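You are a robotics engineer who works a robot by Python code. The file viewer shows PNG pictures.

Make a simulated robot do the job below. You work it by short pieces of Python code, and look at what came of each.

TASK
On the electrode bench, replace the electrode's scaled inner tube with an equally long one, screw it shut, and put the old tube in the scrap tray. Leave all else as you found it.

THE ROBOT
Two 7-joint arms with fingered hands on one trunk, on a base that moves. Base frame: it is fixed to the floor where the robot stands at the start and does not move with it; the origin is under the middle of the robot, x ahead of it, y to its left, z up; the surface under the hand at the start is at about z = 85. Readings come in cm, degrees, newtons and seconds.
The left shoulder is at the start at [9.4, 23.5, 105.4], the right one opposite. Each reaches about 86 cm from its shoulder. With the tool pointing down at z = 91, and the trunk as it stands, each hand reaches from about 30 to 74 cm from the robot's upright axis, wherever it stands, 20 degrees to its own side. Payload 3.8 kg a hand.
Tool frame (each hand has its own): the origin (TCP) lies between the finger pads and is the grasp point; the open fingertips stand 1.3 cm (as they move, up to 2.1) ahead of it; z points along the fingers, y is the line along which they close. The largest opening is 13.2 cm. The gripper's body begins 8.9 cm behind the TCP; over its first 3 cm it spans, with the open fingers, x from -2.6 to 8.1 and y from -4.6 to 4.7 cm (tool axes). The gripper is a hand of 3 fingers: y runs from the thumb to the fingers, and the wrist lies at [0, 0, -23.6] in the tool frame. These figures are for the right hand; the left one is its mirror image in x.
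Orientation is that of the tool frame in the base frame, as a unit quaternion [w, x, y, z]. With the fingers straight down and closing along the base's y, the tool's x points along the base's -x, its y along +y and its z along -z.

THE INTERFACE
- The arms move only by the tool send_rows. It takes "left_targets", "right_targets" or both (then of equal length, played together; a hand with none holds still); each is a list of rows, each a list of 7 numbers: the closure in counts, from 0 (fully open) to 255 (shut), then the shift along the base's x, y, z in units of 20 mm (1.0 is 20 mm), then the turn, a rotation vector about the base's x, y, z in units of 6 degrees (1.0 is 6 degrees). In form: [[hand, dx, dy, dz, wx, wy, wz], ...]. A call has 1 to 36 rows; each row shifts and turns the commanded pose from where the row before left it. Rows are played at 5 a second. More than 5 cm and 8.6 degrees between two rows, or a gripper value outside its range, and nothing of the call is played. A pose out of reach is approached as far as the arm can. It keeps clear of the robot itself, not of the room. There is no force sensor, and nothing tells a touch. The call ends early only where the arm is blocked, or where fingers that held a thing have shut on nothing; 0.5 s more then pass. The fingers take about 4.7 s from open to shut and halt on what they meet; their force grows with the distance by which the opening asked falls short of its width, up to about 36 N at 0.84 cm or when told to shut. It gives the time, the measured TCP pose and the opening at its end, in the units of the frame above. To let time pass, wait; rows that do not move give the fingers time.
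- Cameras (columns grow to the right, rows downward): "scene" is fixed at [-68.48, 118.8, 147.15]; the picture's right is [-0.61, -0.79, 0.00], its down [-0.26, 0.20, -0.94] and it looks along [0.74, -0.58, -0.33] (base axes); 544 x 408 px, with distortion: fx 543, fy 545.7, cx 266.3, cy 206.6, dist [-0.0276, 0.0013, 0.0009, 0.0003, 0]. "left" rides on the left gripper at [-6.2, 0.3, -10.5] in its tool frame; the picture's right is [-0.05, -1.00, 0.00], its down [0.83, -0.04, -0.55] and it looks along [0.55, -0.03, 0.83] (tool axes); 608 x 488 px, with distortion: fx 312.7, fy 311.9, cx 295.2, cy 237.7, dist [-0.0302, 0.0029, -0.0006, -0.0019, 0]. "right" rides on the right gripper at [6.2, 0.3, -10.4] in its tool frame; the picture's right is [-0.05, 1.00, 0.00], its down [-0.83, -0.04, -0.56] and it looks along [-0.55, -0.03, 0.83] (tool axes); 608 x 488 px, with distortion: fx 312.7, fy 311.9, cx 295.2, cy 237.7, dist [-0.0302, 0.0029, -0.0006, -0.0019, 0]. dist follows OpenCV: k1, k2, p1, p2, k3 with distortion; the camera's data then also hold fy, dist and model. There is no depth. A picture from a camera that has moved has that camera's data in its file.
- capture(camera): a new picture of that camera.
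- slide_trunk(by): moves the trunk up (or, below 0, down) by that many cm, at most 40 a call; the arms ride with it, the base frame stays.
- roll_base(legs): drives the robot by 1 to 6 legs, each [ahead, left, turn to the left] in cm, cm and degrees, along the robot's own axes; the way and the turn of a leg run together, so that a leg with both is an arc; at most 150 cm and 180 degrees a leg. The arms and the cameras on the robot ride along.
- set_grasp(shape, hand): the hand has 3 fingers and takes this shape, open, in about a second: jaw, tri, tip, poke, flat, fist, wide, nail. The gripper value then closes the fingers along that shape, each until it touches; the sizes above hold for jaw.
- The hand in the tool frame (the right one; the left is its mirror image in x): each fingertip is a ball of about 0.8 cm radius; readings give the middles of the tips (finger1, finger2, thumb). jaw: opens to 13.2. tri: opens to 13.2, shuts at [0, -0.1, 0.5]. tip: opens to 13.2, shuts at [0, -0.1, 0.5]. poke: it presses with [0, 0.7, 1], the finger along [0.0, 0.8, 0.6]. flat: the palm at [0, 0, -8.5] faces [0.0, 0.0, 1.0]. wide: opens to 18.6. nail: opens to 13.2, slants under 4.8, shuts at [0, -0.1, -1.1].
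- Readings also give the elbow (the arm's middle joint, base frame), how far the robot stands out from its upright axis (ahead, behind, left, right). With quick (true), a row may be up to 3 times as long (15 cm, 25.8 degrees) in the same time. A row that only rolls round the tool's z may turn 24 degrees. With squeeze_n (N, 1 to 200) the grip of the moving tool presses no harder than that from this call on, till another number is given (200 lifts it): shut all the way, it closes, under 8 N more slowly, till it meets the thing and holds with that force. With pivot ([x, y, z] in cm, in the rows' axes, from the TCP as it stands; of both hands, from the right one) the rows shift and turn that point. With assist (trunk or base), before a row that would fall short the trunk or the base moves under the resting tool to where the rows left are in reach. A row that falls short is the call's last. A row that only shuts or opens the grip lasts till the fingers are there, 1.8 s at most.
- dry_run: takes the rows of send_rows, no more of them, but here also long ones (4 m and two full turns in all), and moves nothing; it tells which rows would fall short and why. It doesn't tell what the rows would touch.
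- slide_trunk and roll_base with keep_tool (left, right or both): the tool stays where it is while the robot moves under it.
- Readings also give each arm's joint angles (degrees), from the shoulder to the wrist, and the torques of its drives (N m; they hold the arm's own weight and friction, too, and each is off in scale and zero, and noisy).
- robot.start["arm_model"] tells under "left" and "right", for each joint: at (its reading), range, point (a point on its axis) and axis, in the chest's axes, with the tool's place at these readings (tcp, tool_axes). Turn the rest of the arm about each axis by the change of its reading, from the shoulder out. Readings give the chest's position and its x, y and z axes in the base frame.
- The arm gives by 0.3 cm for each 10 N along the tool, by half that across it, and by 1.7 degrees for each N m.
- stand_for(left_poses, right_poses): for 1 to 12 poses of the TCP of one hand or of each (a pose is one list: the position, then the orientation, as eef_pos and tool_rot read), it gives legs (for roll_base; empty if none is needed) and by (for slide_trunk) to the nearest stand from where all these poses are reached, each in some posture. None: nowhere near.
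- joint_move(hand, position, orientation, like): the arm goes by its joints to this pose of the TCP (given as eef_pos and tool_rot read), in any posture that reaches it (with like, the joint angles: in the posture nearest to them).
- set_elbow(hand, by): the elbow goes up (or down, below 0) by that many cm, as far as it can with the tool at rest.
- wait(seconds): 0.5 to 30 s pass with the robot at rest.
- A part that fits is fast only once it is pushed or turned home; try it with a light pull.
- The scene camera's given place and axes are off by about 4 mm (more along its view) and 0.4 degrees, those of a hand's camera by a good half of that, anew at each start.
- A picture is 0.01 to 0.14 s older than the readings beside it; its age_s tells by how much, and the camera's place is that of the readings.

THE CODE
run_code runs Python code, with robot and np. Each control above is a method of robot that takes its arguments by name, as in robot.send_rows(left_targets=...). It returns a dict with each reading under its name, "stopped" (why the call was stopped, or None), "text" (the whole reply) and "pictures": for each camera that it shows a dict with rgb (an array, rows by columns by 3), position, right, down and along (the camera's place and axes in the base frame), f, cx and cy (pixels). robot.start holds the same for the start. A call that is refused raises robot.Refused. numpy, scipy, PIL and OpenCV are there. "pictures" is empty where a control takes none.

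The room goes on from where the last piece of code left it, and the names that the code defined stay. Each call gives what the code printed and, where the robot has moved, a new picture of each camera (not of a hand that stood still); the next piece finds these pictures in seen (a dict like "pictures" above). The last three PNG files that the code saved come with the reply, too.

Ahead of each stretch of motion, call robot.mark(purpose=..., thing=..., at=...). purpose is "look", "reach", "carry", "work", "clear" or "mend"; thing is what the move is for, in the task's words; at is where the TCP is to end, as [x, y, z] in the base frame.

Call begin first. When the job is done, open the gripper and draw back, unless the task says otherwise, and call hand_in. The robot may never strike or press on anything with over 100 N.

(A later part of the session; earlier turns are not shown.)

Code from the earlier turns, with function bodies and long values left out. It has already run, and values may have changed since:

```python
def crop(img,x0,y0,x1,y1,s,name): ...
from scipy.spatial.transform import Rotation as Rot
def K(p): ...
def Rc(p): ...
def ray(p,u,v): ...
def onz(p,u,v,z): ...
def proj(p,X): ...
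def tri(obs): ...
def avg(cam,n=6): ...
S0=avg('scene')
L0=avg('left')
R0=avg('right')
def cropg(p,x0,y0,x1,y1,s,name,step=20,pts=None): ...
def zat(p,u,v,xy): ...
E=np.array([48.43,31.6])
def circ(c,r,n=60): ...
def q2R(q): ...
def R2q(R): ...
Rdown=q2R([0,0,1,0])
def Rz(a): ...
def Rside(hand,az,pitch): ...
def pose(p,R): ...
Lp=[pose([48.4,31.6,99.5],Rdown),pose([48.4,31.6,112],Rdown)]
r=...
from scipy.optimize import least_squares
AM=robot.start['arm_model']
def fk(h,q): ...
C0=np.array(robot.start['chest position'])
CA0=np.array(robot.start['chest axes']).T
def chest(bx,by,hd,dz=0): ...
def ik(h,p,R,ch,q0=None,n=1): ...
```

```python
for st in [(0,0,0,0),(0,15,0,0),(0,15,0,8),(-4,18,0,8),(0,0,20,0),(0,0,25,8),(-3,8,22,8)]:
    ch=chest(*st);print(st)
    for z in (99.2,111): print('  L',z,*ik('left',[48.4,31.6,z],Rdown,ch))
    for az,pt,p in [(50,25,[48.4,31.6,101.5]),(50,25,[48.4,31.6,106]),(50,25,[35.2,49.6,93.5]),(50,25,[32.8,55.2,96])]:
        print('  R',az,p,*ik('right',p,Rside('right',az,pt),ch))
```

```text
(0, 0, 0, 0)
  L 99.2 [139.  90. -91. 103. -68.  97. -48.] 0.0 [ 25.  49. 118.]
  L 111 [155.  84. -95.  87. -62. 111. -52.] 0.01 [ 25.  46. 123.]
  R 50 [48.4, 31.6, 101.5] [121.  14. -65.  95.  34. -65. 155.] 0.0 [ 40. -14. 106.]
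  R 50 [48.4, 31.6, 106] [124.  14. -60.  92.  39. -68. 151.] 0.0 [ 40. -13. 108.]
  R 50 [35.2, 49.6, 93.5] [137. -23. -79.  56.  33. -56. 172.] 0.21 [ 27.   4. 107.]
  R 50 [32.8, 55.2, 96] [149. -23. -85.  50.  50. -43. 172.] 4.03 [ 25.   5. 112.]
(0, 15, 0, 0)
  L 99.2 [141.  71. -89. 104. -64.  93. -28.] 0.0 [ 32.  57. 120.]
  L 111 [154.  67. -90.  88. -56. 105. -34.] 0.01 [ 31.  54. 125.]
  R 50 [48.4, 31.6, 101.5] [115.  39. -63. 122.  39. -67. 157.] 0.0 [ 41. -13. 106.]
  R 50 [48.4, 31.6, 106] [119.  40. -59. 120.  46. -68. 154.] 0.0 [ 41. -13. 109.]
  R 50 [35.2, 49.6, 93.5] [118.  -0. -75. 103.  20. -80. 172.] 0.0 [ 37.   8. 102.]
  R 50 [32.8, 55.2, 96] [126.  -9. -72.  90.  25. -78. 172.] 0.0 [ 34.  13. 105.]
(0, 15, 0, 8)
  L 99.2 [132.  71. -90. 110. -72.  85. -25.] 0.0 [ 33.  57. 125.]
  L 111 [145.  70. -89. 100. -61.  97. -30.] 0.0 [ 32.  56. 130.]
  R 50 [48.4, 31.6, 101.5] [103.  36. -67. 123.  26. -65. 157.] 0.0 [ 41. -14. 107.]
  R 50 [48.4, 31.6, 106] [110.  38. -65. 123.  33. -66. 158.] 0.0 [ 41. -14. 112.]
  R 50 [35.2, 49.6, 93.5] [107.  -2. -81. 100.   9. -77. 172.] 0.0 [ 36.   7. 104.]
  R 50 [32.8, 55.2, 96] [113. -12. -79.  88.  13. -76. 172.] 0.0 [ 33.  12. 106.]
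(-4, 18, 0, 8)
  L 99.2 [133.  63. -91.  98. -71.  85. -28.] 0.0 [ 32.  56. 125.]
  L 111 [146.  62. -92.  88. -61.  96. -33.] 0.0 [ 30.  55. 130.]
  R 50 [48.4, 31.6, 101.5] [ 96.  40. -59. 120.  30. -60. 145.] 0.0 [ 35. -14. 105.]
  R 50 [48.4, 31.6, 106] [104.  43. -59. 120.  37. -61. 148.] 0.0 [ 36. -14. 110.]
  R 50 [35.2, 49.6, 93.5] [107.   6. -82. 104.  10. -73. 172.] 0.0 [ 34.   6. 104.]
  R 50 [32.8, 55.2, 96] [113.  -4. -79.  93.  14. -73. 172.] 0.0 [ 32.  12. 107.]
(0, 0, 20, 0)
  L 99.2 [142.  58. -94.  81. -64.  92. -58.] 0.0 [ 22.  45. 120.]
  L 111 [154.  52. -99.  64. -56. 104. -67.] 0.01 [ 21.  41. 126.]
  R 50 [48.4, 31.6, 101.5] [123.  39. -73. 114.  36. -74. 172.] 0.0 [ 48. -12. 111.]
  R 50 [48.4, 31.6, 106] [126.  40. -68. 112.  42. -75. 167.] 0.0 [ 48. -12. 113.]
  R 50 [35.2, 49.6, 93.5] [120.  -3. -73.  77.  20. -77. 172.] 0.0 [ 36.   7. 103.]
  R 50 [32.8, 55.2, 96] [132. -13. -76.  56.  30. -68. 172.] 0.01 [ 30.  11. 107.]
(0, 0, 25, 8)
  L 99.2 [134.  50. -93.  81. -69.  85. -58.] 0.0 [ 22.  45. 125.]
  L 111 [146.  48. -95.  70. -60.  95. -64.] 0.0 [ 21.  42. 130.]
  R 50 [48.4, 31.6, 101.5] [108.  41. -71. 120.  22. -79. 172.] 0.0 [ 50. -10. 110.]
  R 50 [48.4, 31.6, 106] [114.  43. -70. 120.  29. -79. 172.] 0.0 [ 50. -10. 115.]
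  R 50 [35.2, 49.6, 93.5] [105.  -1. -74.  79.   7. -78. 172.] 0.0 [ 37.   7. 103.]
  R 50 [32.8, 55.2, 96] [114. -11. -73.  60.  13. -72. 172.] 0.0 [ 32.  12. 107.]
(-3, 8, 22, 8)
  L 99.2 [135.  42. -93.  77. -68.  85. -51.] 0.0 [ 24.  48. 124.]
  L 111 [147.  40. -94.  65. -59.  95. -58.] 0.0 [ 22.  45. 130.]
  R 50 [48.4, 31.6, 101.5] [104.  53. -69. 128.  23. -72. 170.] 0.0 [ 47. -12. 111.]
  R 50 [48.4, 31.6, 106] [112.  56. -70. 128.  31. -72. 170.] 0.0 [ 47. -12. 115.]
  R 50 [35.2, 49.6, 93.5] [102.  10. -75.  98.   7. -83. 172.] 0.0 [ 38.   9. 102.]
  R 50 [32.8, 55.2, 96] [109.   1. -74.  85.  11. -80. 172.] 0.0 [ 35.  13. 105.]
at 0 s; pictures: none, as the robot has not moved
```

```python
for st in [(0,0,25,10),(0,0,35,10),(-3,10,22,0),(-3,10,22,10),(-4,13,30,10),(-6,16,25,10)]:
    ch=chest(*st);print(st)
    for z in (99.2,110): print('  R',z,*ik('right',[48.4,31.6,z],Rdown,ch))
    for az,pt,p in [(0,20,[48.4,31.6,101.5]),(0,20,[48.4,31.6,106]),(5,20,[35.2,49.6,93.5]),(5,20,[30.2,49.6,93.5]),(5,20,[32.8,55.2,96]),(-20,45,[68,10,92])]:
        print('  L',az,p,*ik('left',p,Rside('left',az,pt),ch,q0=[60,40,-40,120,-20,60,0]))
Rp=[pose([48.4,31.6,99.2],Rdown),pose([48.4,31.6,111],Rdown)]
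Lp=[pose(p,Rside('left',az,pt)) for az,pt,p in [(0,20,[48.4,31.6,101.5]),(0,20,[48.4,31.6,106]),(5,20,[35.2,49.6,93.5]),(5,20,[30.2,49.6,93.5]),(5,20,[32.8,55.2,96]),(-20,45,[68,10,92])]]
print(robot.stand_for(left_poses=Lp,right_poses=Rp)['text'])
```

```text
(0, 0, 25, 10)
  R 99.2 [133.  22. -89.  55. 109. -87.  -5.] 0.0 [ 43.   2. 123.]
  R 110 [144.  20. -91.  43. 117. -97. -11.] 0.0 [ 40.   3. 129.]
  L 0 [48.4, 31.6, 101.5] [  58.   43.  -23.  134. -162.   72.  -51.] 0.02 [ 7. 48. 93.]
  L 0 [48.4, 31.6, 106] [  70.   55.  -29.  135. -156.   73.  -38.] 0.01 [  9.  53. 101.]
  L 5 [35.2, 49.6, 93.5] [  20.   30.   22.  132. -132.   57.  -99.] 0.01 [-11.  40.  86.]
  L 5 [30.2, 49.6, 93.5] [   8.   37.   25.  136. -126.   48.  -96.] 0.01 [-18.  41.  89.]
  L 5 [32.8, 55.2, 96] [  11.   51.   25.  126. -118.   43.  -93.] 0.0 [-17.  47.  94.]
  L -20 [68, 10, 92] [ 120.   22.  -90.   67. -112.   38.  -48.] 0.0 [ 30.  34. 115.]
(0, 0, 35, 10)
  R 99.2 [132.  39. -90.  73. 108. -85.   5.] 0.0 [ 48.   2. 124.]
  R 110 [142.  39. -91.  64. 117. -94.  -0.] 0.0 [ 46.   2. 130.]
  L 0 [48.4, 31.6, 101.5] [  70.   39.  -35.  125. -161.   66.  -49.] 0.01 [ 6. 48. 95.]
  L 0 [48.4, 31.6, 106] [  83.   48.  -43.  127. -155.   67.  -37.] 0.01 [  7.  52. 103.]
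  L 5 [35.2, 49.6, 93.5] [  32.   31.    9.  126. -135.   57.  -98.] 0.0 [-11.  40.  86.]
  L 5 [30.2, 49.6, 93.5] [  24.   34.   14.  131. -129.   56. -100.] 0.0 [-16.  39.  86.]
  L 5 [32.8, 55.2, 96] [  30.   51.    9.  121. -121.   46.  -93.] 0.0 [-16.  47.  93.]
  L -20 [68, 10, 92] [ 121.    4.  -86.   48. -101.   37.  -68.] 0.0 [ 26.  29. 114.]
(-3, 10, 22, 0)
  R 99.2 [142.  37. -90.  67. 116. -93.  -8.] 0.0 [ 42.   3. 120.]
  R 110 [ 153.   31.  -93.   48.  124. -104.  -17.] 0.01 [ 38.   5. 125.]
  L 0 [48.4, 31.6, 101.5] [ 122.   61.  -78.  134. -151.   76.    2.] 0.01 [ 17.  60. 112.]
  L 0 [48.4, 31.6, 106] [ 126.   63.  -74.  132. -142.   75.   -2.] 0.01 [ 16.  60. 115.]
  L 5 [35.2, 49.6, 93.5] [ -38.  113.   59.  144. -164.   45.    5.] 1.56 [ -8.  66. 114.]
  L 5 [30.2, 49.6, 93.5] [ -53.  101.   70.  144. -164.   29.   -3.] 3.59 [-15.  65. 113.]
  L 5 [32.8, 55.2, 96] [   1.   85.   30.  144. -144.   42.  -32.] 0.03 [-16.  66. 102.]
  L -20 [68, 10, 92] [ 128.   10.  -81.   50. -104.   49.  -56.] 0.0 [ 29.  35. 109.]
(-3, 10, 22, 10)
  R 99.2 [132.  37. -89.  75. 108. -85.  -3.] 0.0 [ 44.   2. 125.]
  R 110 [143.  37. -90.  66. 117. -94.  -8.] 0.0 [ 41.   3. 130.]
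  L 0 [48.4, 31.6, 101.5] [ 125.   56. -100.  133. -164.   74.   18.] 1.02 [ 19.  58. 122.]
  L 0 [48.4, 31.6, 106] [ 117.   59.  -84.  134. -161.   76.    6.] 0.01 [ 18.  60. 120.]
  L 5 [35.2, 49.6, 93.5] [  23.    9.   15.  143. -152.   69. -101.] 0.02 [-8. 39. 82.]
  L 5 [30.2, 49.6, 93.5] [   5.   54.    4.  144. -164.   38.  -53.] 1.87 [-20.  58.  95.]
  L 5 [32.8, 55.2, 96] [  19.   30.   21.  141. -139.   62.  -89.] 0.01 [-13.  50.  86.]
  L -20 [68, 10, 92] [ 122.    7.  -90.   48. -108.   39.  -51.] 0.0 [ 29.  34. 114.]
(-4, 13, 30, 10)
  R 99.2 [130.  55. -90.  91. 107. -84.   2.] 0.0 [ 46.   2. 125.]
  R 110 [142.  55. -91.  83. 116. -93.  -3.] 0.0 [ 44.   2. 131.]
  L 0 [48.4, 31.6, 101.5] [ 144.   35. -116.  122. -164.   67.   38.] 0.32 [ 18.  52. 129.]
  L 0 [48.4, 31.6, 106] [ 130.   44.  -94.  124. -159.   71.   14.] 0.01 [ 16.  58. 124.]
  L 5 [35.2, 49.6, 93.5] [  30.    4.    1.  138. -161.   69. -101.] 0.02 [-8. 40. 81.]
  L 5 [30.2, 49.6, 93.5] [  21.   14.    1.  144. -156.   64.  -95.] 0.84 [-14.  43.  82.]
  L 5 [32.8, 55.2, 96] [  31.   21.    8.  139. -148.   69.  -92.] 0.01 [-10.  49.  83.]
  L -20 [68, 10, 92] [124. -19. -88.  11. -87.  35. -79.] 1.6 [ 23.  27. 112.]
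(-6, 16, 25, 10)
  R 99.2 [130.  52. -90.  87. 107. -84.  -5.] 0.0 [ 43.   2. 125.]
  R 110 [142.  52. -91.  78. 116. -94.  -9.] 0.0 [ 41.   3. 131.]
  L 0 [48.4, 31.6, 101.5] [ 136.   38. -109.  121. -163.   72.   30.] 0.01 [ 20.  56. 126.]
  L 0 [48.4, 31.6, 106] [ 135.   42. -100.  123. -157.   73.   21.] 0.01 [ 18.  58. 126.]
  L 5 [35.2, 49.6, 93.5] [  29.  -17.   10.  140. -164.   73. -121.] 0.52 [-5. 32. 83.]
  L 5 [30.2, 49.6, 93.5] [  18.    7.    1.  144. -161.   61.  -99.] 2.03 [-14.  43.  82.]
  L 5 [32.8, 55.2, 96] [  29.   15.    9.  143. -155.   72.  -92.] 0.02 [-9. 49. 82.]
  L -20 [68, 10, 92] [123. -17. -87.  11. -92.  34. -75.] 2.43 [ 22.  29. 112.]
legs: [[7.5, 7.5, 0.0], [0.0, 0.0, 30.0]]
by: 10.0
at 0 s; pictures: scene
```

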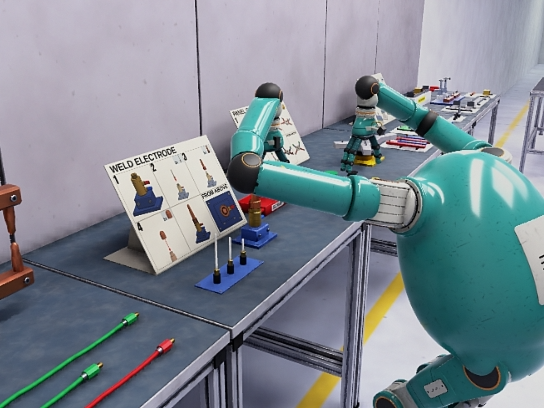

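```python
def show(r,keys=('stopped','time','left_eef_pos','left_tool_rot','left_opening','left_joint angles','left_elbow','right_eef_pos','right_tool_rot','right_opening','right_joint angles','right_elbow')):
    for k in keys:
        if k in r: print(k,r[k])
robot.mark(purpose='reach',thing='electrode',at=[48.4,31.6,99.3])
st=robot.slide_trunk(by=10); print(st['text'])
C1=np.array(st['chest position']);CA1=np.array(st['chest axes']).T
def chest1(bx,by,hd):
    M=Rz(hd).as_matrix(); return M@C1+[bx,by,0],M@CA1
for s in [(0,0,30),(2,3,30),(4,5,30),(2,2,35)]:
    ch=chest1(*s);print(s)
    for z in (99.2,110): print('  R',z,*ik('right',[48.4,31.6,z],Rdown,ch))
    for az,pt,p in [(-10,0,[40.4,33,101.5]),(-10,0,[48.4,31.6,101.5]),(-10,0,[48.4,31.6,106]),(5,0,[35.2,49.6,93.5]),(5,0,[30.2,49.6,93.5]),(5,0,[32.8,55.2,96]),(-10,55,[68,10,89])]:
        print('  L',az,p,*ik('left',p,Rside('left',az,pt),ch,q0=[60,40,-20,120,-140,60,-50]))
```

```text
time: 1.8
left_eef_pos: [45.52, 28.96, 112.57]
left_tool_rot: [0.0, 0.0, 1.0, 0.0]
left_opening: 13.2
left_shape: jaw
left_fingertips: [[-1.19, 7.43, 0.44], [1.19, 7.41, 0.47], [-0.04, -7.53, 0.34]]
left_joint angles: [96.1, 75.3, -46.1, 98.2, -75.8, 114.9, -40.0]
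left_joint torques: [12.65, 5.42, 6.06, -0.71, 0.09, 0.15, 0.09]
left_elbow: [26.12, 47.66, 123.08]
right_eef_pos: [43.53, -7.13, 112.2]
right_tool_rot: [-0.002, -0.001, 1.0, 0.0]
right_opening: 13.2
right_shape: jaw
right_fingertips: [[1.21, 7.34, 0.49], [-1.18, 7.38, 0.5], [0.01, -7.46, 0.38]]
right_joint angles: [106.3, 44.7, -48.9, 96.7, 102.3, -115.0, -10.5]
right_joint torques: [16.52, 5.89, 6.37, -1.25, 0.23, -0.07, -0.13]
right_elbow: [36.17, -33.05, 122.6]
trunk travel left (down, up): [-45.0, 3.1]
robot x, y, heading: [-0.17, 0.05, -0.2]
stands out: [54.3, 28.0, 54.8, 39.9]
chest position: [1.01, 0.01, 115.48]
chest axes: [[0.9654, 0.0, -0.2606], [0.0, 1.0, 0.0], [0.2606, 0.0, 0.9654]]
(0, 0, 30)
  R 99.2 [118.  21. -91.  49. 111. -86.  -9.] 0.0 [ 41.   3. 124.]
  R 110 [129.  18. -94.  36. 120. -96. -17.] 0.0 [ 38.   4. 129.]
  L -10 [40.4, 33, 101.5] [  21.    9.    0.  128. -132.   49. -116.] 0.0 [-6. 30. 83.]
  L -10 [48.4, 31.6, 101.5] [  32.    6.   -4.  115. -138.   44. -115.] 0.0 [ 1. 30. 85.]
  L -10 [48.4, 31.6, 106] [  37.    7.   -3.  118. -142.   50. -107.] 0.01 [ 3. 31. 86.]
  L 5 [35.2, 49.6, 93.5] [  12.   22.    9.  114. -111.   29. -131.] 0.0 [-14.  34.  85.]
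  L 5 [30.2, 49.6, 93.5] [   3.   31.    8.  119. -103.   22. -132.] 0.0 [-20.  36.  87.]
  L 5 [32.8, 55.2, 96] [  11.   59.   -8.  110.  -42.    1. -172.] 0.0 [-20.  48.  98.]
  L -10 [68, 10, 89] [107. -13. -87.  12. -85.  45. -82.] 0.67 [ 25.  18. 112.]
(2, 3, 30)
  R 99.2 [119.  29. -91.  66. 111. -83.  -1.] 0.0 [ 45.   2. 125.]
  R 110 [130.  29. -93.  57. 120. -92.  -7.] 0.0 [ 42.   2. 131.]
  L -10 [40.4, 33, 101.5] [  17.    5.   -2.  134. -136.   51. -116.] 0.01 [-5. 30. 83.]
  L -10 [48.4, 31.6, 101.5] [  28.    2.   -7.  121. -143.   47. -114.] 0.01 [ 2. 30. 84.]
  L -10 [48.4, 31.6, 106] [  33.    3.   -6.  124. -147.   53. -106.] 0.01 [ 4. 32. 85.]
  L 5 [35.2, 49.6, 93.5] [   8.   17.   10.  120. -115.   33. -131.] 0.0 [-13.  33.  84.]
  L 5 [30.2, 49.6, 93.5] [  -1.   24.   10.  125. -106.   27. -133.] 0.0 [-19.  35.  86.]
  L 5 [32.8, 55.2, 96] [   6.   37.    9.  117. -103.   22. -126.] 0.0 [-18.  42.  89.]
  L -10 [68, 10, 89] [108. -10. -88.  25. -93.  46. -68.] 0.01 [ 27.  23. 113.]
(4, 5, 30)
  R 99.2 [119.  33. -91.  76. 110. -82.   5.] 0.0 [ 48.   2. 126.]
  R 110 [130.  34. -92.  68. 120. -90.  -1.] 0.0 [ 45.   2. 132.]
  L -10 [40.4, 33, 101.5] [  13.    3.   -5.  138. -138.   52. -116.] 0.01 [-5. 29. 83.]
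  L -10 [48.4, 31.6, 101.5] [  24.   -0.   -9.  125. -146.   48. -114.] 0.01 [ 2. 30. 83.]
  L -10 [48.4, 31.6, 106] [  30.    0.   -8.  129. -150.   55. -106.] 0.01 [ 5. 32. 84.]
  L 5 [35.2, 49.6, 93.5] [   3.   15.   10.  125. -116.   33. -131.] 0.0 [-13.  33.  84.]
  L 5 [30.2, 49.6, 93.5] [  -6.   23.    9.  129. -106.   26. -134.] 0.0 [-19.  35.  87.]
  L 5 [32.8, 55.2, 96] [   2.   32.   12.  122. -105.   25. -126.] 0.0 [-17.  41.  88.]
  L -10 [68, 10, 89] [ 109.   -5.  -89.   39. -100.   47.  -55.] 0.0 [ 29.  27. 114.]
(2, 2, 35)
  R 99.2 [118.  35. -91.  70. 110. -83.   2.] 0.0 [ 47.   2. 126.]
  R 110 [129.  35. -94.  62. 120. -91.  -3.] 0.0 [ 44.   2. 131.]
  L -10 [40.4, 33, 101.5] [  21.    7.   -6.  129. -134.   49. -115.] 0.0 [-5. 30. 83.]
  L -10 [48.4, 31.6, 101.5] [  32.    4.  -10.  116. -141.   44. -113.] 0.01 [ 1. 30. 85.]
  L -10 [48.4, 31.6, 106] [  37.    5.   -9.  119. -144.   50. -106.] 0.01 [ 3. 32. 86.]
  L 5 [35.2, 49.6, 93.5] [  13.   19.    5.  116. -114.   32. -131.] 0.0 [-13.  34.  84.]
  L 5 [30.2, 49.6, 93.5] [   5.   27.    5.  121. -106.   27. -132.] 0.0 [-19.  35.  86.]
  L 5 [32.8, 55.2, 96] [  13.   45.   -2.  113.  -99.   15. -124.] 0.0 [-19.  44.  92.]
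  L -10 [68, 10, 89] [109. -19. -88.  12. -84.  44. -80.] 0.84 [ 25.  19. 112.]
at 2 s; pictures: scene, right, left
```

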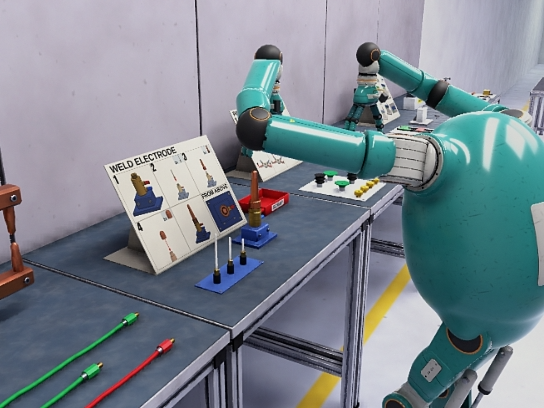

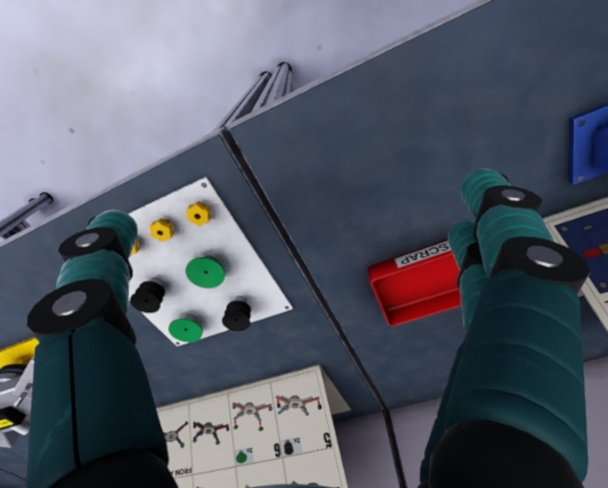

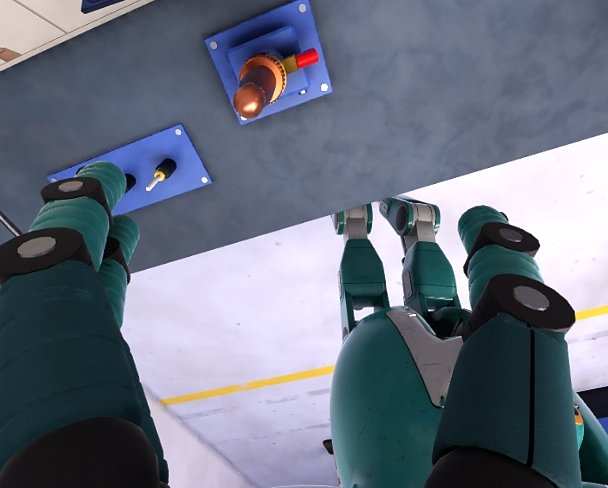

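```python
S1=avg('scene');L1=avg('left');R1=avg('right')
cropg(S1,190,160,300,300,9,'a.png',10)
cropg(L1,110,0,350,220,5.5,'b.png',10)
cropg(R1,350,90,608,350,4.5,'c.png',10)
```

```text
at 2 s; pictures: a.png, b.png, c.png
```

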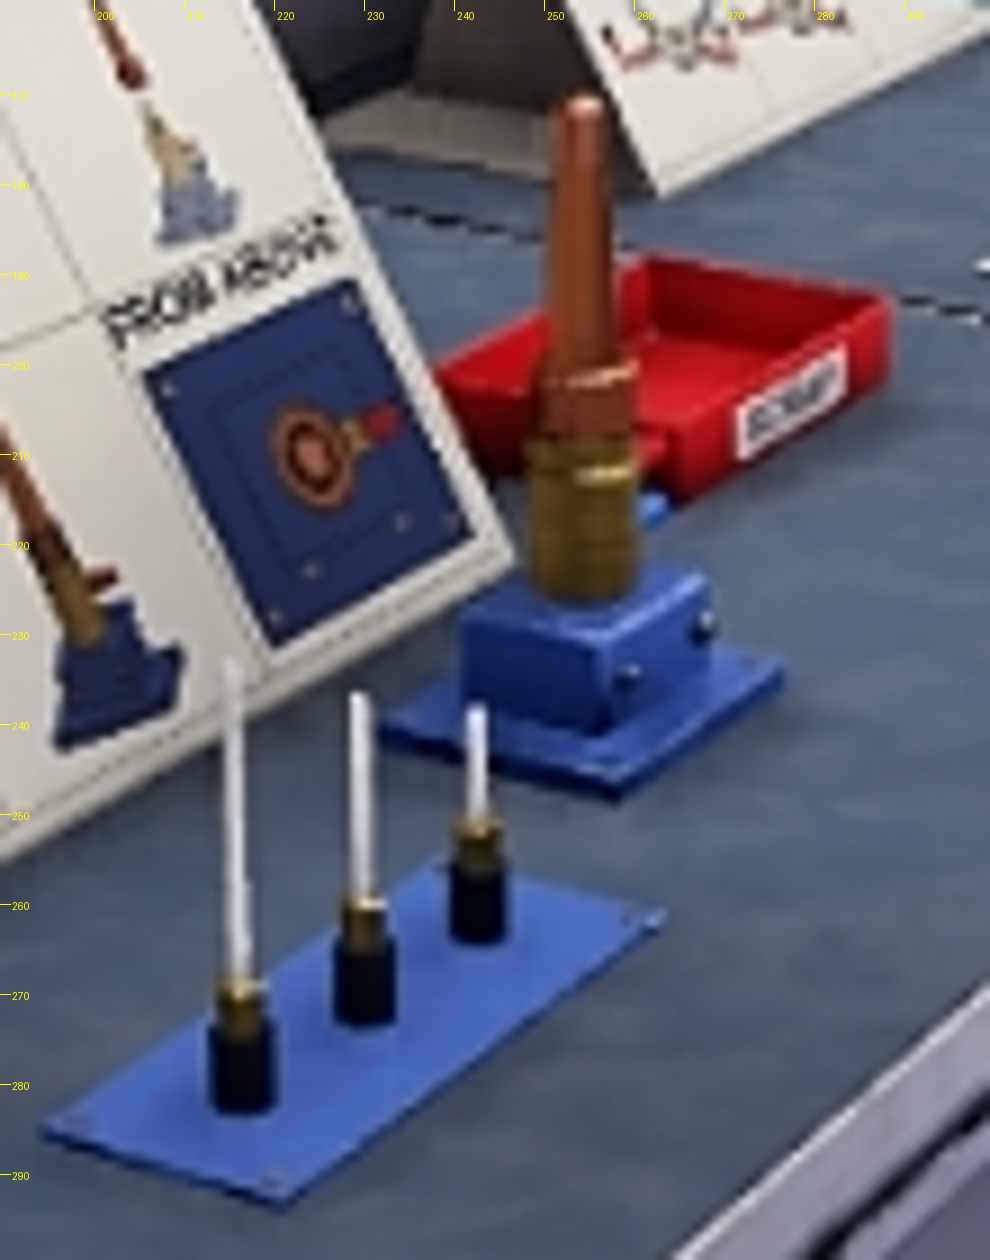

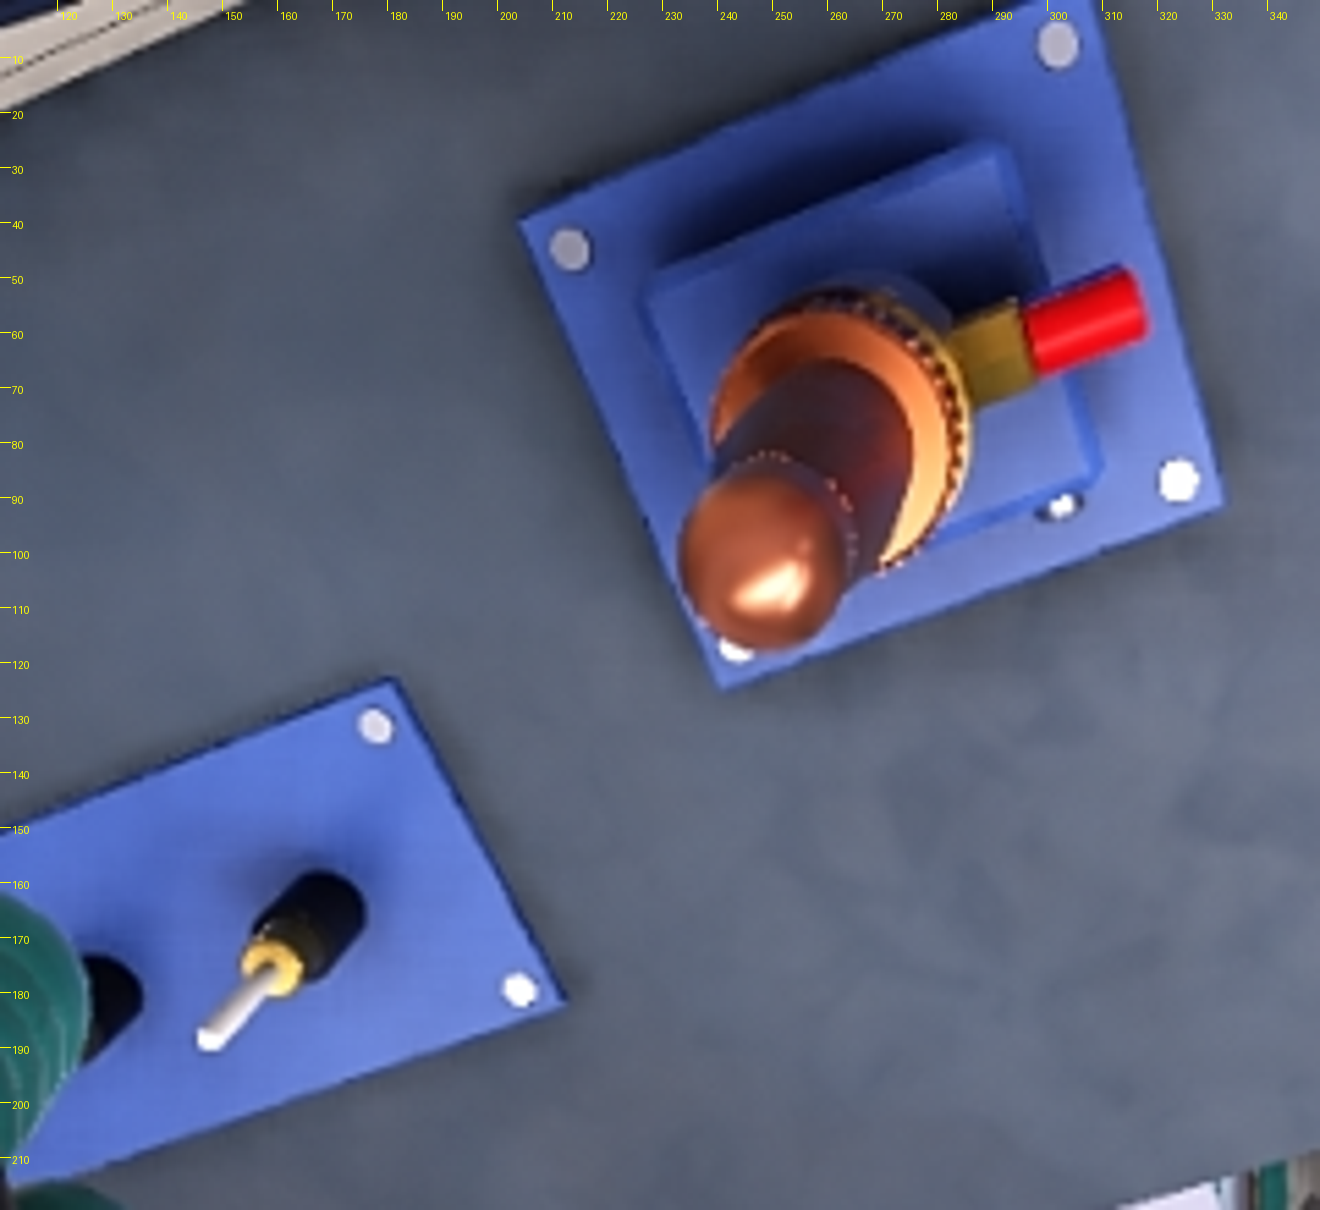

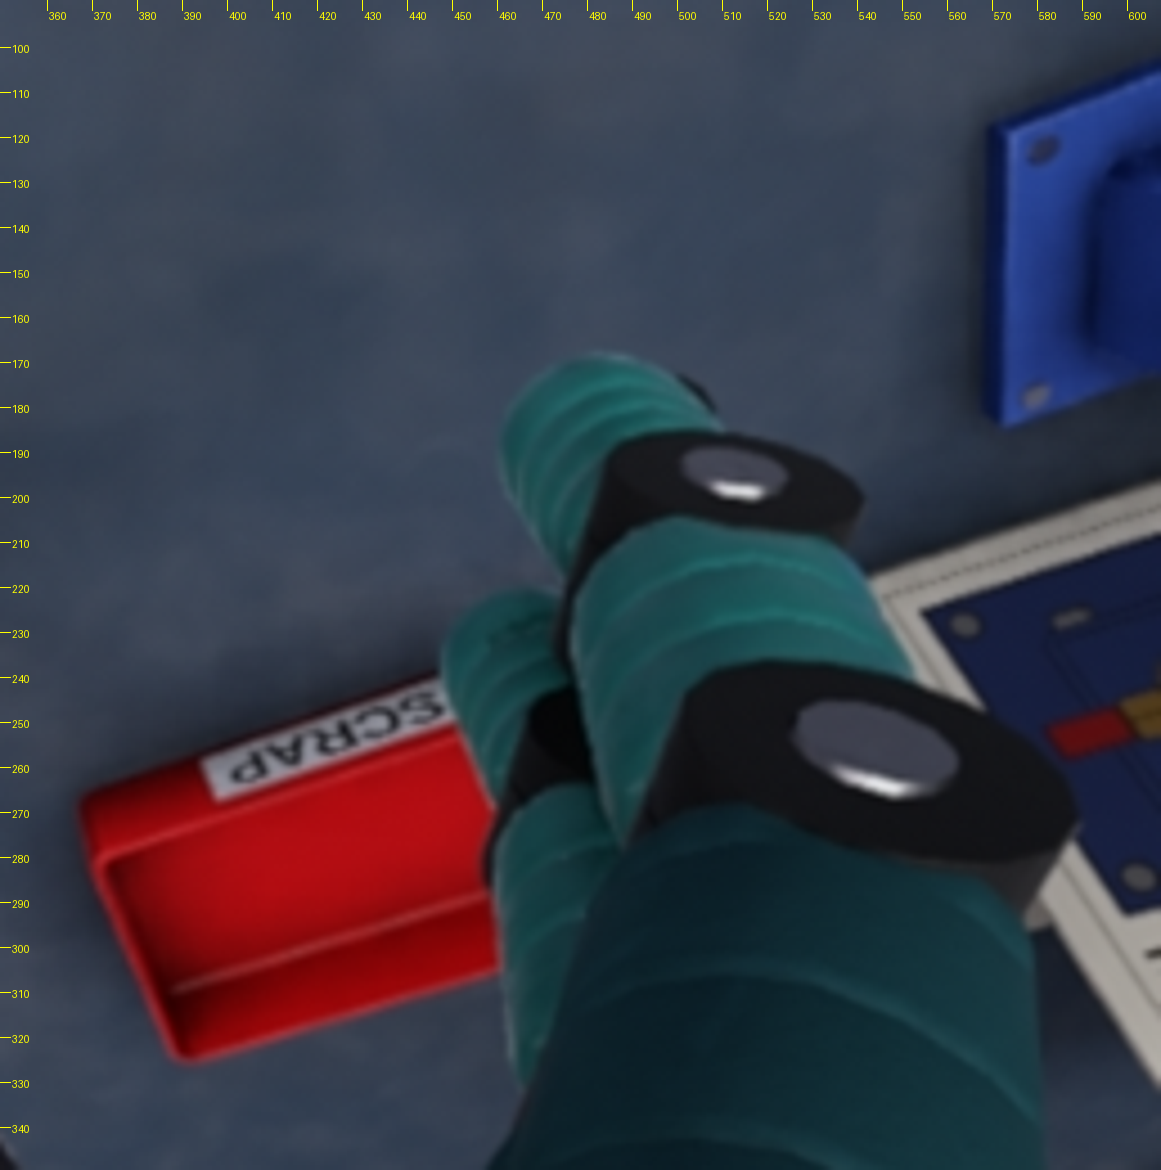

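```python
print('s1',tri([(L0,186.5,49.5),(L1,213.2,44.8)]))
print('s2',tri([(L0,334.3,104.7),(L1,323.8,86.8)]), tri([(L0,334.3,104.7),(L1,323.8,86.8),(R1,581.3,122.7)]))
print('s3',tri([(L1,301.8,7.6),(R1,579.7,177.6)]))
print('rs',tri([(L0,181.8,217.5),(L1,204,179.4)]),tri([(L0,146.2,160.3),(L1,177.8,131.5)]))
print('cap',tri([(L0,206,168),(L1,248.3,101.3)]),tri([(L0,206,168),(L1,248.3,101.3),(S1,254.1,172.6)]))
print('t3 top',tri([(L1,147.6,188.2),(S1,242.4,238.2)]),'brass',tri([(L1,159,175.3),(S1,242.6,251)]))
print('tray fr',tri([(R1,371,280),(R0,386.5,334.5),(S1,288.3,192.5)]),'br',tri([(R1,389.5,325),(R0,406,379),(S1,261,187.5)]))
print('tray fl',onz(S1,264.7,207,89.2),'bl',onz(S1,236,201.5,89.2))
print('table',tri([(R0,207,152),(R1,225,130)]))
print('top',zat(S1,254.1,170,E))
```

```text
s1 (array([50.23, 37.05, 87.47]), [np.float64(0.06910669118485996), np.float64(0.06910669118485643)])
s2 (array([47.02, 25.98, 87.48]), [np.float64(0.08340256308952711), np.float64(0.08340256308952547)]) (array([46.97, 25.79, 86.27]), [np.float64(0.2348408924244417), np.float64(0.05545051865566827), np.float64(0.28923629868833106)])
s3 (array([53.93, 28.53, 86.29]), [np.float64(0.15719289703387662), np.float64(0.15719289703387043)])
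rs (array([35.72, 39.66, 86.82]), [np.float64(0.005063968727023648), np.float64(0.005063968727041578)]) (array([41.41, 42.05, 86.66]), [np.float64(0.048430529407220896), np.float64(0.04843052940721074)])
cap (array([ 48.68,  31.4 , 105.99]), [np.float64(0.014191053659854036), np.float64(0.014191053659852234)]) (array([ 48.66,  31.52, 105.73]), [np.float64(0.08398201640519005), np.float64(0.10815026711009279), np.float64(0.18148850941541925)])
t3 top (array([37.24, 44.02, 92.99]), [np.float64(0.10923503461614124), np.float64(0.10923503461613202)]) brass (array([37.19, 44.08, 89.44]), [np.float64(0.08245319959035599), np.float64(0.08245319959035775)])
tray fr (array([67.64,  2.6 , 88.96]), [np.float64(0.2497270694224768), np.float64(0.20173967241823845), np.float64(0.44714928552041106)]) br (array([77.87,  6.57, 88.71]), [np.float64(0.36834060515586614), np.float64(0.3555936785142563), np.float64(0.721721514515532)])
tray fl [61.27 18.25 89.2 ] bl [71.38 22.39 89.2 ]
table (array([ 48.01, -16.97,  78.83]), [np.float64(0.12417777766278315), np.float64(0.12417777766276715)])
top [ 48.58  31.8  106.54]
at 2 s; pictures: none, as the robot has not moved
```

```python
st=robot.roll_base(legs=[[4,3,30]]); print(st['text'])
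```

```text
time: 3.5
left_eef_pos: [28.0, 51.88, 112.72]
left_tool_rot: [0.002, -0.259, 0.966, -0.001]
left_opening: 13.2
left_shape: jaw
left_fingertips: [[-1.19, 7.43, 0.44], [1.19, 7.41, 0.47], [-0.04, -7.53, 0.34]]
left_joint angles: [96.2, 75.5, -45.9, 98.4, -75.7, 114.9, -40.0]
left_joint torques: [12.7, 4.49, 5.97, -0.88, 0.09, 0.09, -0.01]
left_elbow: [1.95, 58.25, 123.17]
right_eef_pos: [44.08, 19.71, 112.46]
right_tool_rot: [-0.001, -0.259, 0.966, -0.002]
right_opening: 13.2
right_shape: jaw
right_fingertips: [[1.21, 7.34, 0.49], [-1.18, 7.38, 0.5], [0.01, -7.46, 0.38]]
right_joint angles: [106.5, 44.6, -49.0, 96.6, 102.4, -115.1, -10.4]
right_joint torques: [16.59, 5.82, 6.33, -1.39, 0.12, 0.0, -0.15]
right_elbow: [50.58, -6.35, 122.77]
trunk travel left (down, up): [-45.0, 3.1]
robot x, y, heading: [3.01, 4.16, 30.1]
stands out: [54.2, 28.0, 55.0, 39.7]
chest position: [3.82, 4.45, 115.57]
chest axes: [[0.8364, 0.4825, -0.2602], [-0.4999, 0.8661, -0.001], [0.2249, 0.1309, 0.9656]]
at 3 s; pictures: scene, right, left
```

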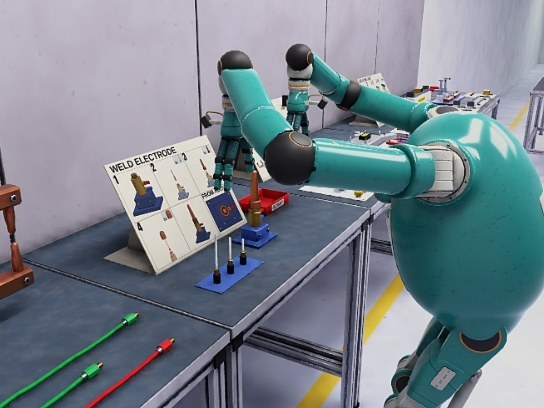

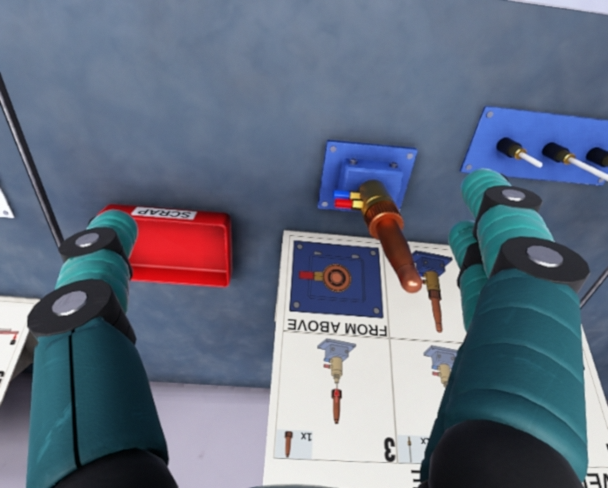

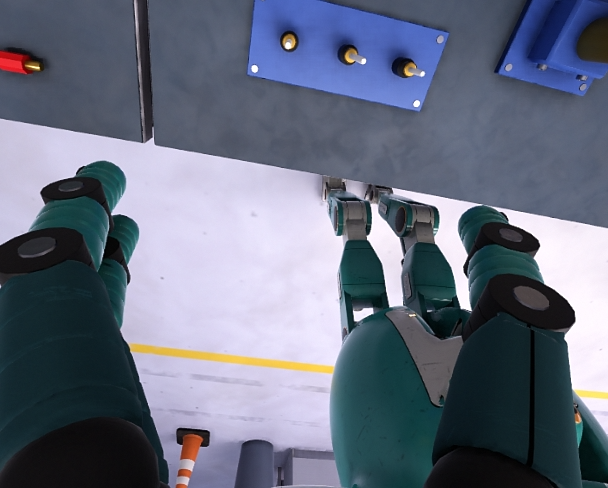

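```python
S2=avg('scene');L2=avg('left');R2=avg('right')
cropg(R2,270,100,608,488,3.3,'a.png',10)
cropg(L2,240,0,608,130,4,'b.png',10)
cropg(R2,310,130,440,300,7,'c.png',10)
```

```text
at 3 s; pictures: a.png, b.png, c.png
```

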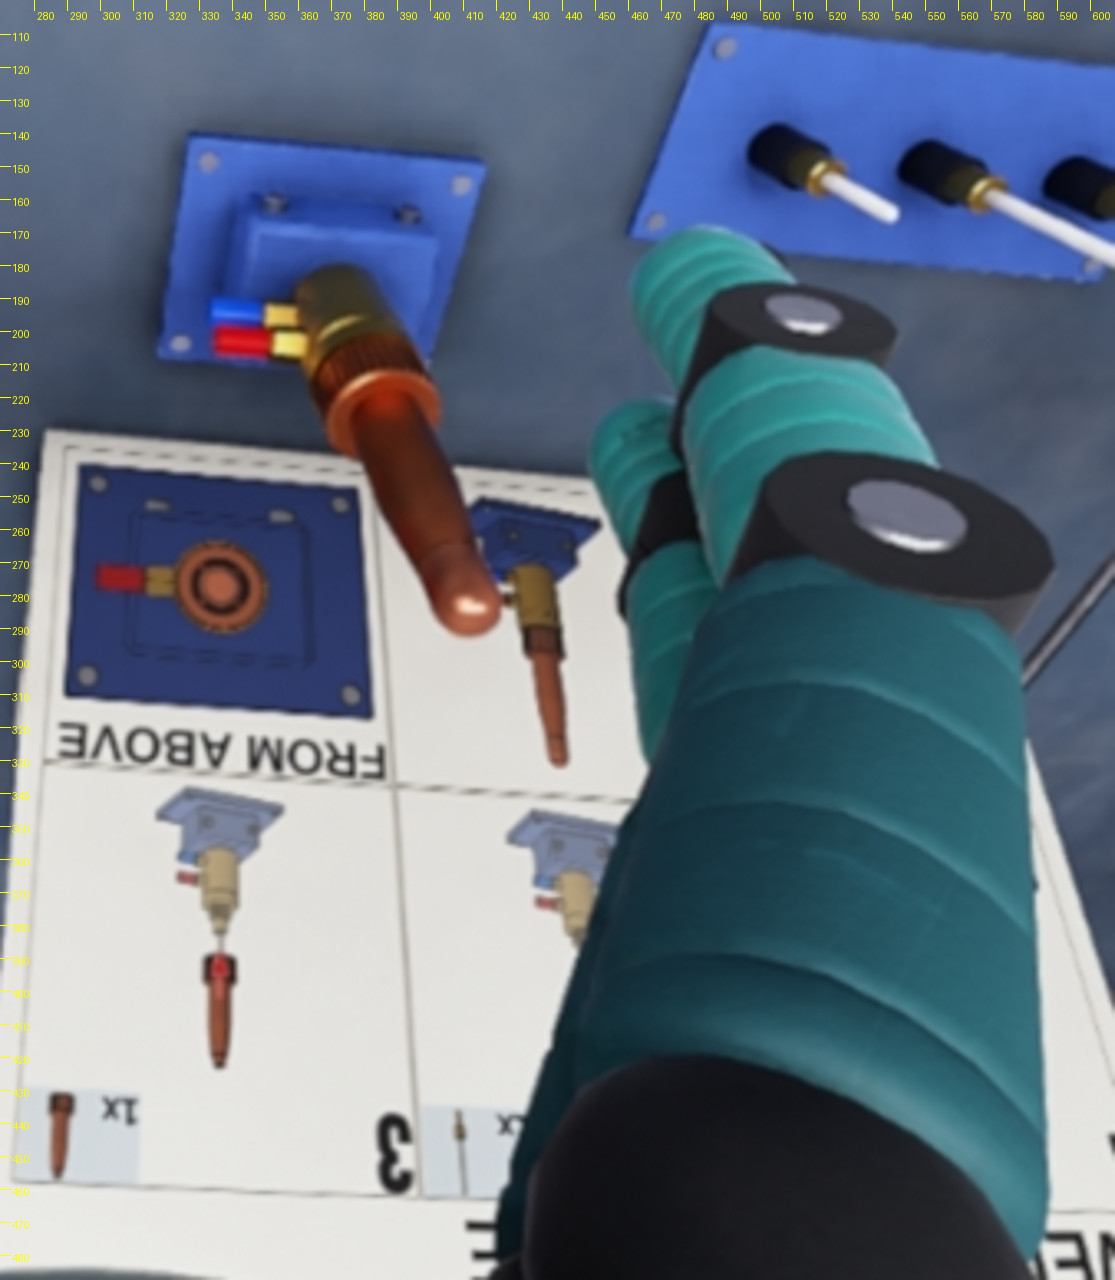

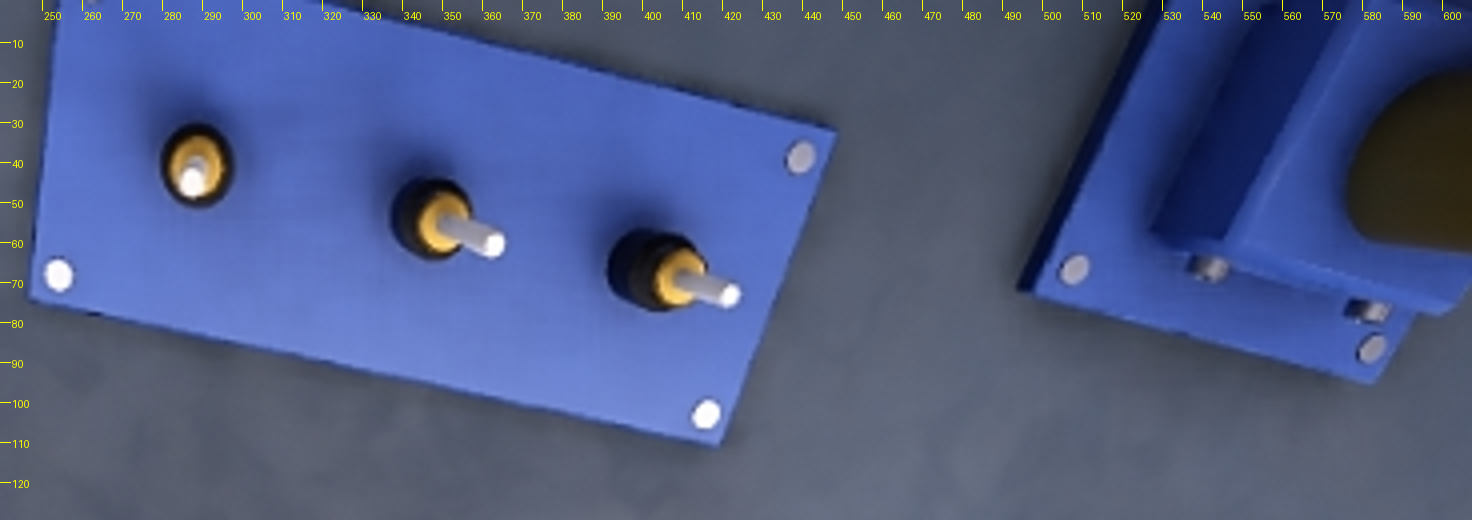

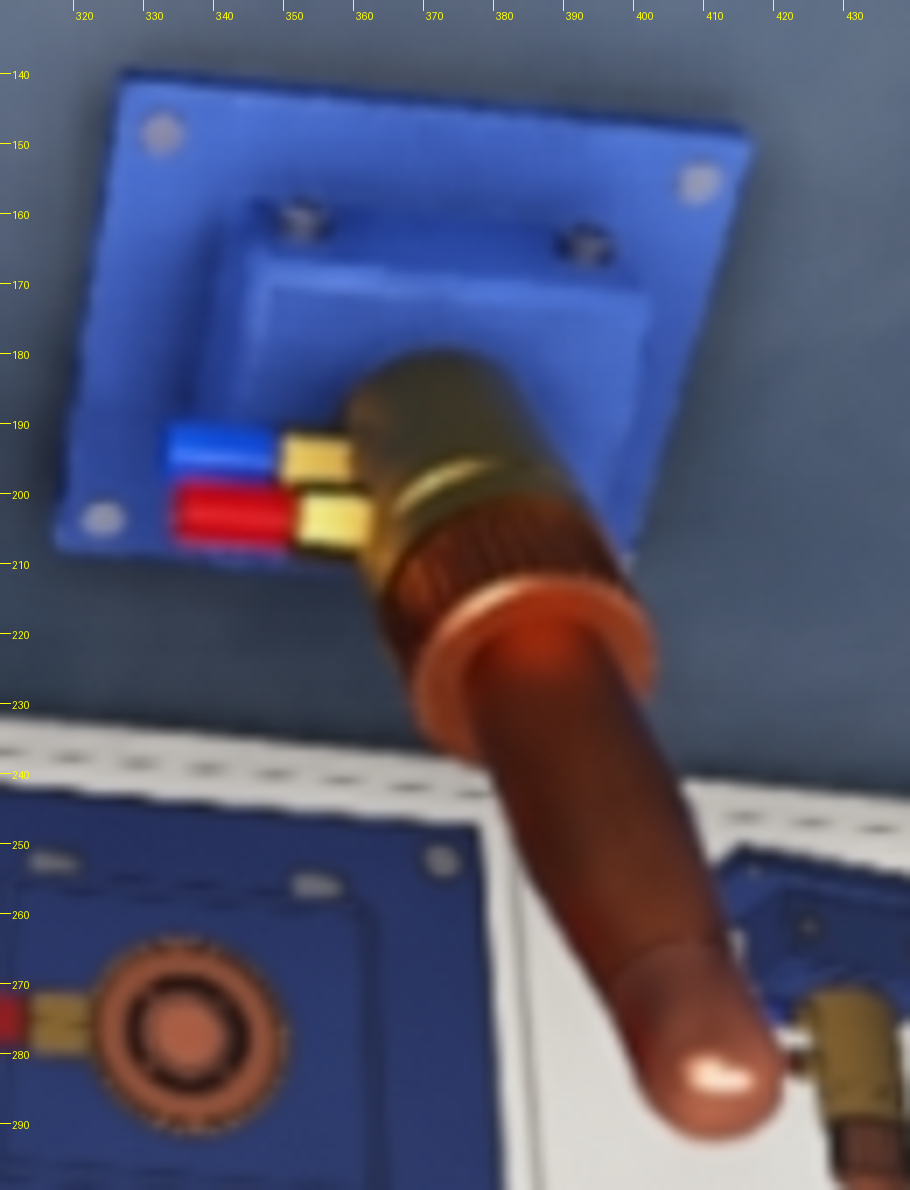

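```python
SH={'S':('scene',S1),'L0':('left',L0),'L1':('left',L1),'L2':('left',L2),'R1':('right',R1),'R2':('right',R2)}
OBS=[('s1','L0',186.5,49.5),('s1','L1',213.2,44.8),('s1','S',234.8,239.1),
('s2','L0',334.3,104.7),('s2','L1',323.8,86.8),('s2','R1',581.3,122.7),('s2','R2',332.7,148.6),('s2','L2',582.4,86.6),
('s3','L1',301.8,7.6),('s3','R1',579.7,177.6),('s3','R2',324.2,203.7),
('s4','R2',409.4,155.7),('s4','L2',508,66.8),
('r1','L0',181.8,217.5),('r1','L1',204,179.4),('r1','L2',416,103),('r1','R2',489.4,114),('r1','S',259,261),
('r2','L0',146.2,160.3),('r2','L1',177.8,131.5),('r2','L2',439.5,38.7),('r2','R2',468.3,166.5),
('r3','L2',254.1,68),('r3','S',220.2,290.2),
('cap','L0',206,168),('cap','L1',248.3,101.3),('cap','S',254.1,172.6),('cap','R2',411.2,282.3),
('nut','L0',244.3,105),('nut','R2',385.8,226),('nut','L1',260.8,79.8),
('t3','L1',147.6,188.2),('t3','S',242.4,238.2),('t3','L2',421.9,73),('t3','R2',539.7,164.2),
('b3','L1',159,175.3),('b3','S',242.6,251),('b3','L2',409.6,68.6),('b3','R2',520.3,153.4),
('t2','L2',362.7,60.4),('t2','S',229.3,236.6),('b2','L2',350.4,55),('b2','R2',569,158.3),('b2','S',230,259.6),
('t1','L2',287.3,44.8),('t1','S',215,232.7),('b1','L2',288.6,41),('b1','S',216.2,269.3)]
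def corr(p,e):
    p=dict(p);M=Rc(p);u,_,vt=np.linalg.svd(M);M=u@vt
    p['position']=np.array(p['position'])+M.T@e[:3]
    M2=(M.T@Rot.from_rotvec(np.radians(e[3:6])).as_matrix()).T
    p['right'],p['down'],p['along']=M2;return p
def bundle(verbose=True):
    names=sorted({o[0] for o in OBS});shots=list(SH);cams=['scene','left','right']
    X0=[tri([(SH[s][1],u,v) for n,s,u,v in OBS if n==nm])[0] for nm in names]
    def un(x):
        return dict(zip(cams,x[:18].reshape(3,6))),dict(zip(shots,x[18:18+6*len(shots)].reshape(-1,6))),dict(zip(names,x[18+6*len(shots):].reshape(-1,3)))
    def f(x):
        ce,se,X=un(x);r=[]
        for c in cams: r+=list(ce[c]/(np.array([.4,.4,.6,.3,.3,.3])*(1 if c=='scene' else .55)))
        pp={}
        for s in shots: r+=list(se[s]/np.array([.04]*3+[.1]*3));pp[s]=corr(SH[s][1],ce[SH[s][0]]+se[s])
        for n,s,u,v in OBS: r+=list((proj(pp[s],X[n])-[u,v])/(0.8 if n in('cap','nut') else 0.35))
        for a,b in [('cap','nut'),('t1','b1'),('t2','b2'),('t3','b3')]: r+=list((X[a]-X[b])[:2]/.03)
        for a in ('s1','s3','s4'): r.append((X[a][2]-X['s2'][2])/.01)
        for a in ('r2','r3'): r.append((X[a][2]-X['r1'][2])/.01)
        return np.array(r)
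    s=least_squares(f,np.r_[np.zeros(18+6*len(shots)),np.ravel(X0)])
    ce,se,X=un(s.x)
    if verbose:
        print('cost',s.cost,len(s.fun)-len(s.x))
        for d in (ce,se,X):
            for k,v in d.items(): print(k,v)
    return ce,se,X
CE,SE,X=bundle()
```

```text
cost 12.683036563405865 64
scene [-0.02  0.14 -0.16 -0.13  0.13  0.01]
left [ 0.01 -0.04  0.05 -0.11  0.18 -0.02]
right [-0.18 -0.13 -0.38  0.12  0.02 -0.  ]
S [-0.    0.   -0.   -0.01  0.01  0.  ]
L0 [ 0.03 -0.02 -0.01  0.08  0.03  0.02]
L1 [-0.04  0.02  0.01 -0.06 -0.02 -0.04]
L2 [ 0.01  0.01 -0.   -0.06  0.05  0.01]
R1 [-0.   -0.02 -0.    0.08 -0.01 -0.06]
R2 [-0.    0.01 -0.   -0.04  0.02  0.06]
b1 [32.28 55.19 88.88]
b2 [34.54 49.66 89.02]
b3 [36.83 44.1  89.04]
cap [ 48.48  31.51 105.33]
nut [48.5  31.53 97.14]
r1 [35.07 39.92 85.6 ]
r2 [41.   42.33 85.6 ]
r3 [28.11 56.94 85.6 ]
s1 [50.1  37.28 86.19]
s2 [46.79 25.76 86.19]
s3 [53.67 28.56 86.19]
s4 [43.24 34.48 86.19]
t1 [32.26 55.19 98.4 ]
t2 [34.53 49.65 95.24]
t3 [36.82 44.08 92.49]
at 3 s; pictures: none, as the robot has not moved
```

```python
from scipy.spatial.transform import Slerp
from scipy.interpolate import PchipInterpolator
E=np.array([48.49,31.52])
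def cur(h,s=None):
    s=st if s is None else s
    return np.array(s[h+'_eef_pos'],float),q2R(s[h+'_tool_rot'])
def ease(n,a=0.25):
    t=(np.arange(n)+.5)/n; v=np.minimum(1,np.minimum(t,1-t)/a+.1); return np.r_[0,np.cumsum(v)/v.sum()]
def mkrows(Ps,Rs,Gs):
    return [[float(np.clip(Gs[i+1],0,255))]+[float(v) for v in (Ps[i+1]-Ps[i])/2]+[float(v) for v in np.degrees((Rs[i+1]*Rs[i].inv()).as_rotvec())/6] for i in range(len(Ps)-1)]
def bez(pts,s):
    pts=[np.array(p,float) for p in pts]
    while len(pts)>1: pts=[a+(b-a)*s for a,b in zip(pts[:-1],pts[1:])]
    return pts[0]
def slerp(A,B,s): return Rot.from_rotvec((B*A.inv()).as_rotvec()*s)*A
def lim(rows):
    a=np.array(rows);return round(np.linalg.norm(a[:,1:4],axis=1).max()*2,2),round(np.linalg.norm(a[:,4:],axis=1).max()*6,2)
def gcount(op): return 255*(1-op/13.2)
n=27;s=ease(n,0.15)
p,R=cur('right');YAW=-155
Rr=[Rz((YAW-30)*t)*slerp(R,Rz(30)*Rdown,t) for t in s]
Pr=[bez([p,[*E,112.5],[*E,109]],t) for t in s]
rowsR=mkrows(Pr,Rr,[gcount(6.5)*t for t in s])
p,R=cur('left');AZ=-10;dirv=np.array([np.cos(np.radians(AZ)),np.sin(np.radians(AZ)),0])
WAIT=np.array([*E,101])-10*dirv
Pl=[bez([p,[33,42,108],WAIT],t) for t in s];Rl=[slerp(R,Rside('left',AZ,0),t) for t in s]
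rowsL=mkrows(Pl,Rl,[gcount(5)*t for t in s])
print(lim(rowsR),lim(rowsL))
print(robot.dry_run(left_targets=rowsL,right_targets=rowsR)['text'])
```

```text
(np.float64(0.94), np.float64(7.79)) (np.float64(1.05), np.float64(4.06))
left hand would fall short: row 16, 17, 18, 19, 20, 21, 22, 23, 24 (row 16: joint 4 at its end (1 is at the shoulder); short by 0.5 cm and 2.0 degrees; another posture of the arm reaches the last pose; with assist the robot looks for a place from which the rows are in reach)
left fingertips at the last pose, as now bent (base frame): [[40.4, 40.3, 102.2], [40.4, 40.3, 99.8], [37.7, 25.7, 101.0]]
right fingertips at the last pose, as now bent (base frame): [[52.7, 25.2, 108.4], [50.6, 24.1, 108.4], [45.3, 38.1, 108.5]]
at 3 s; pictures: scene
```

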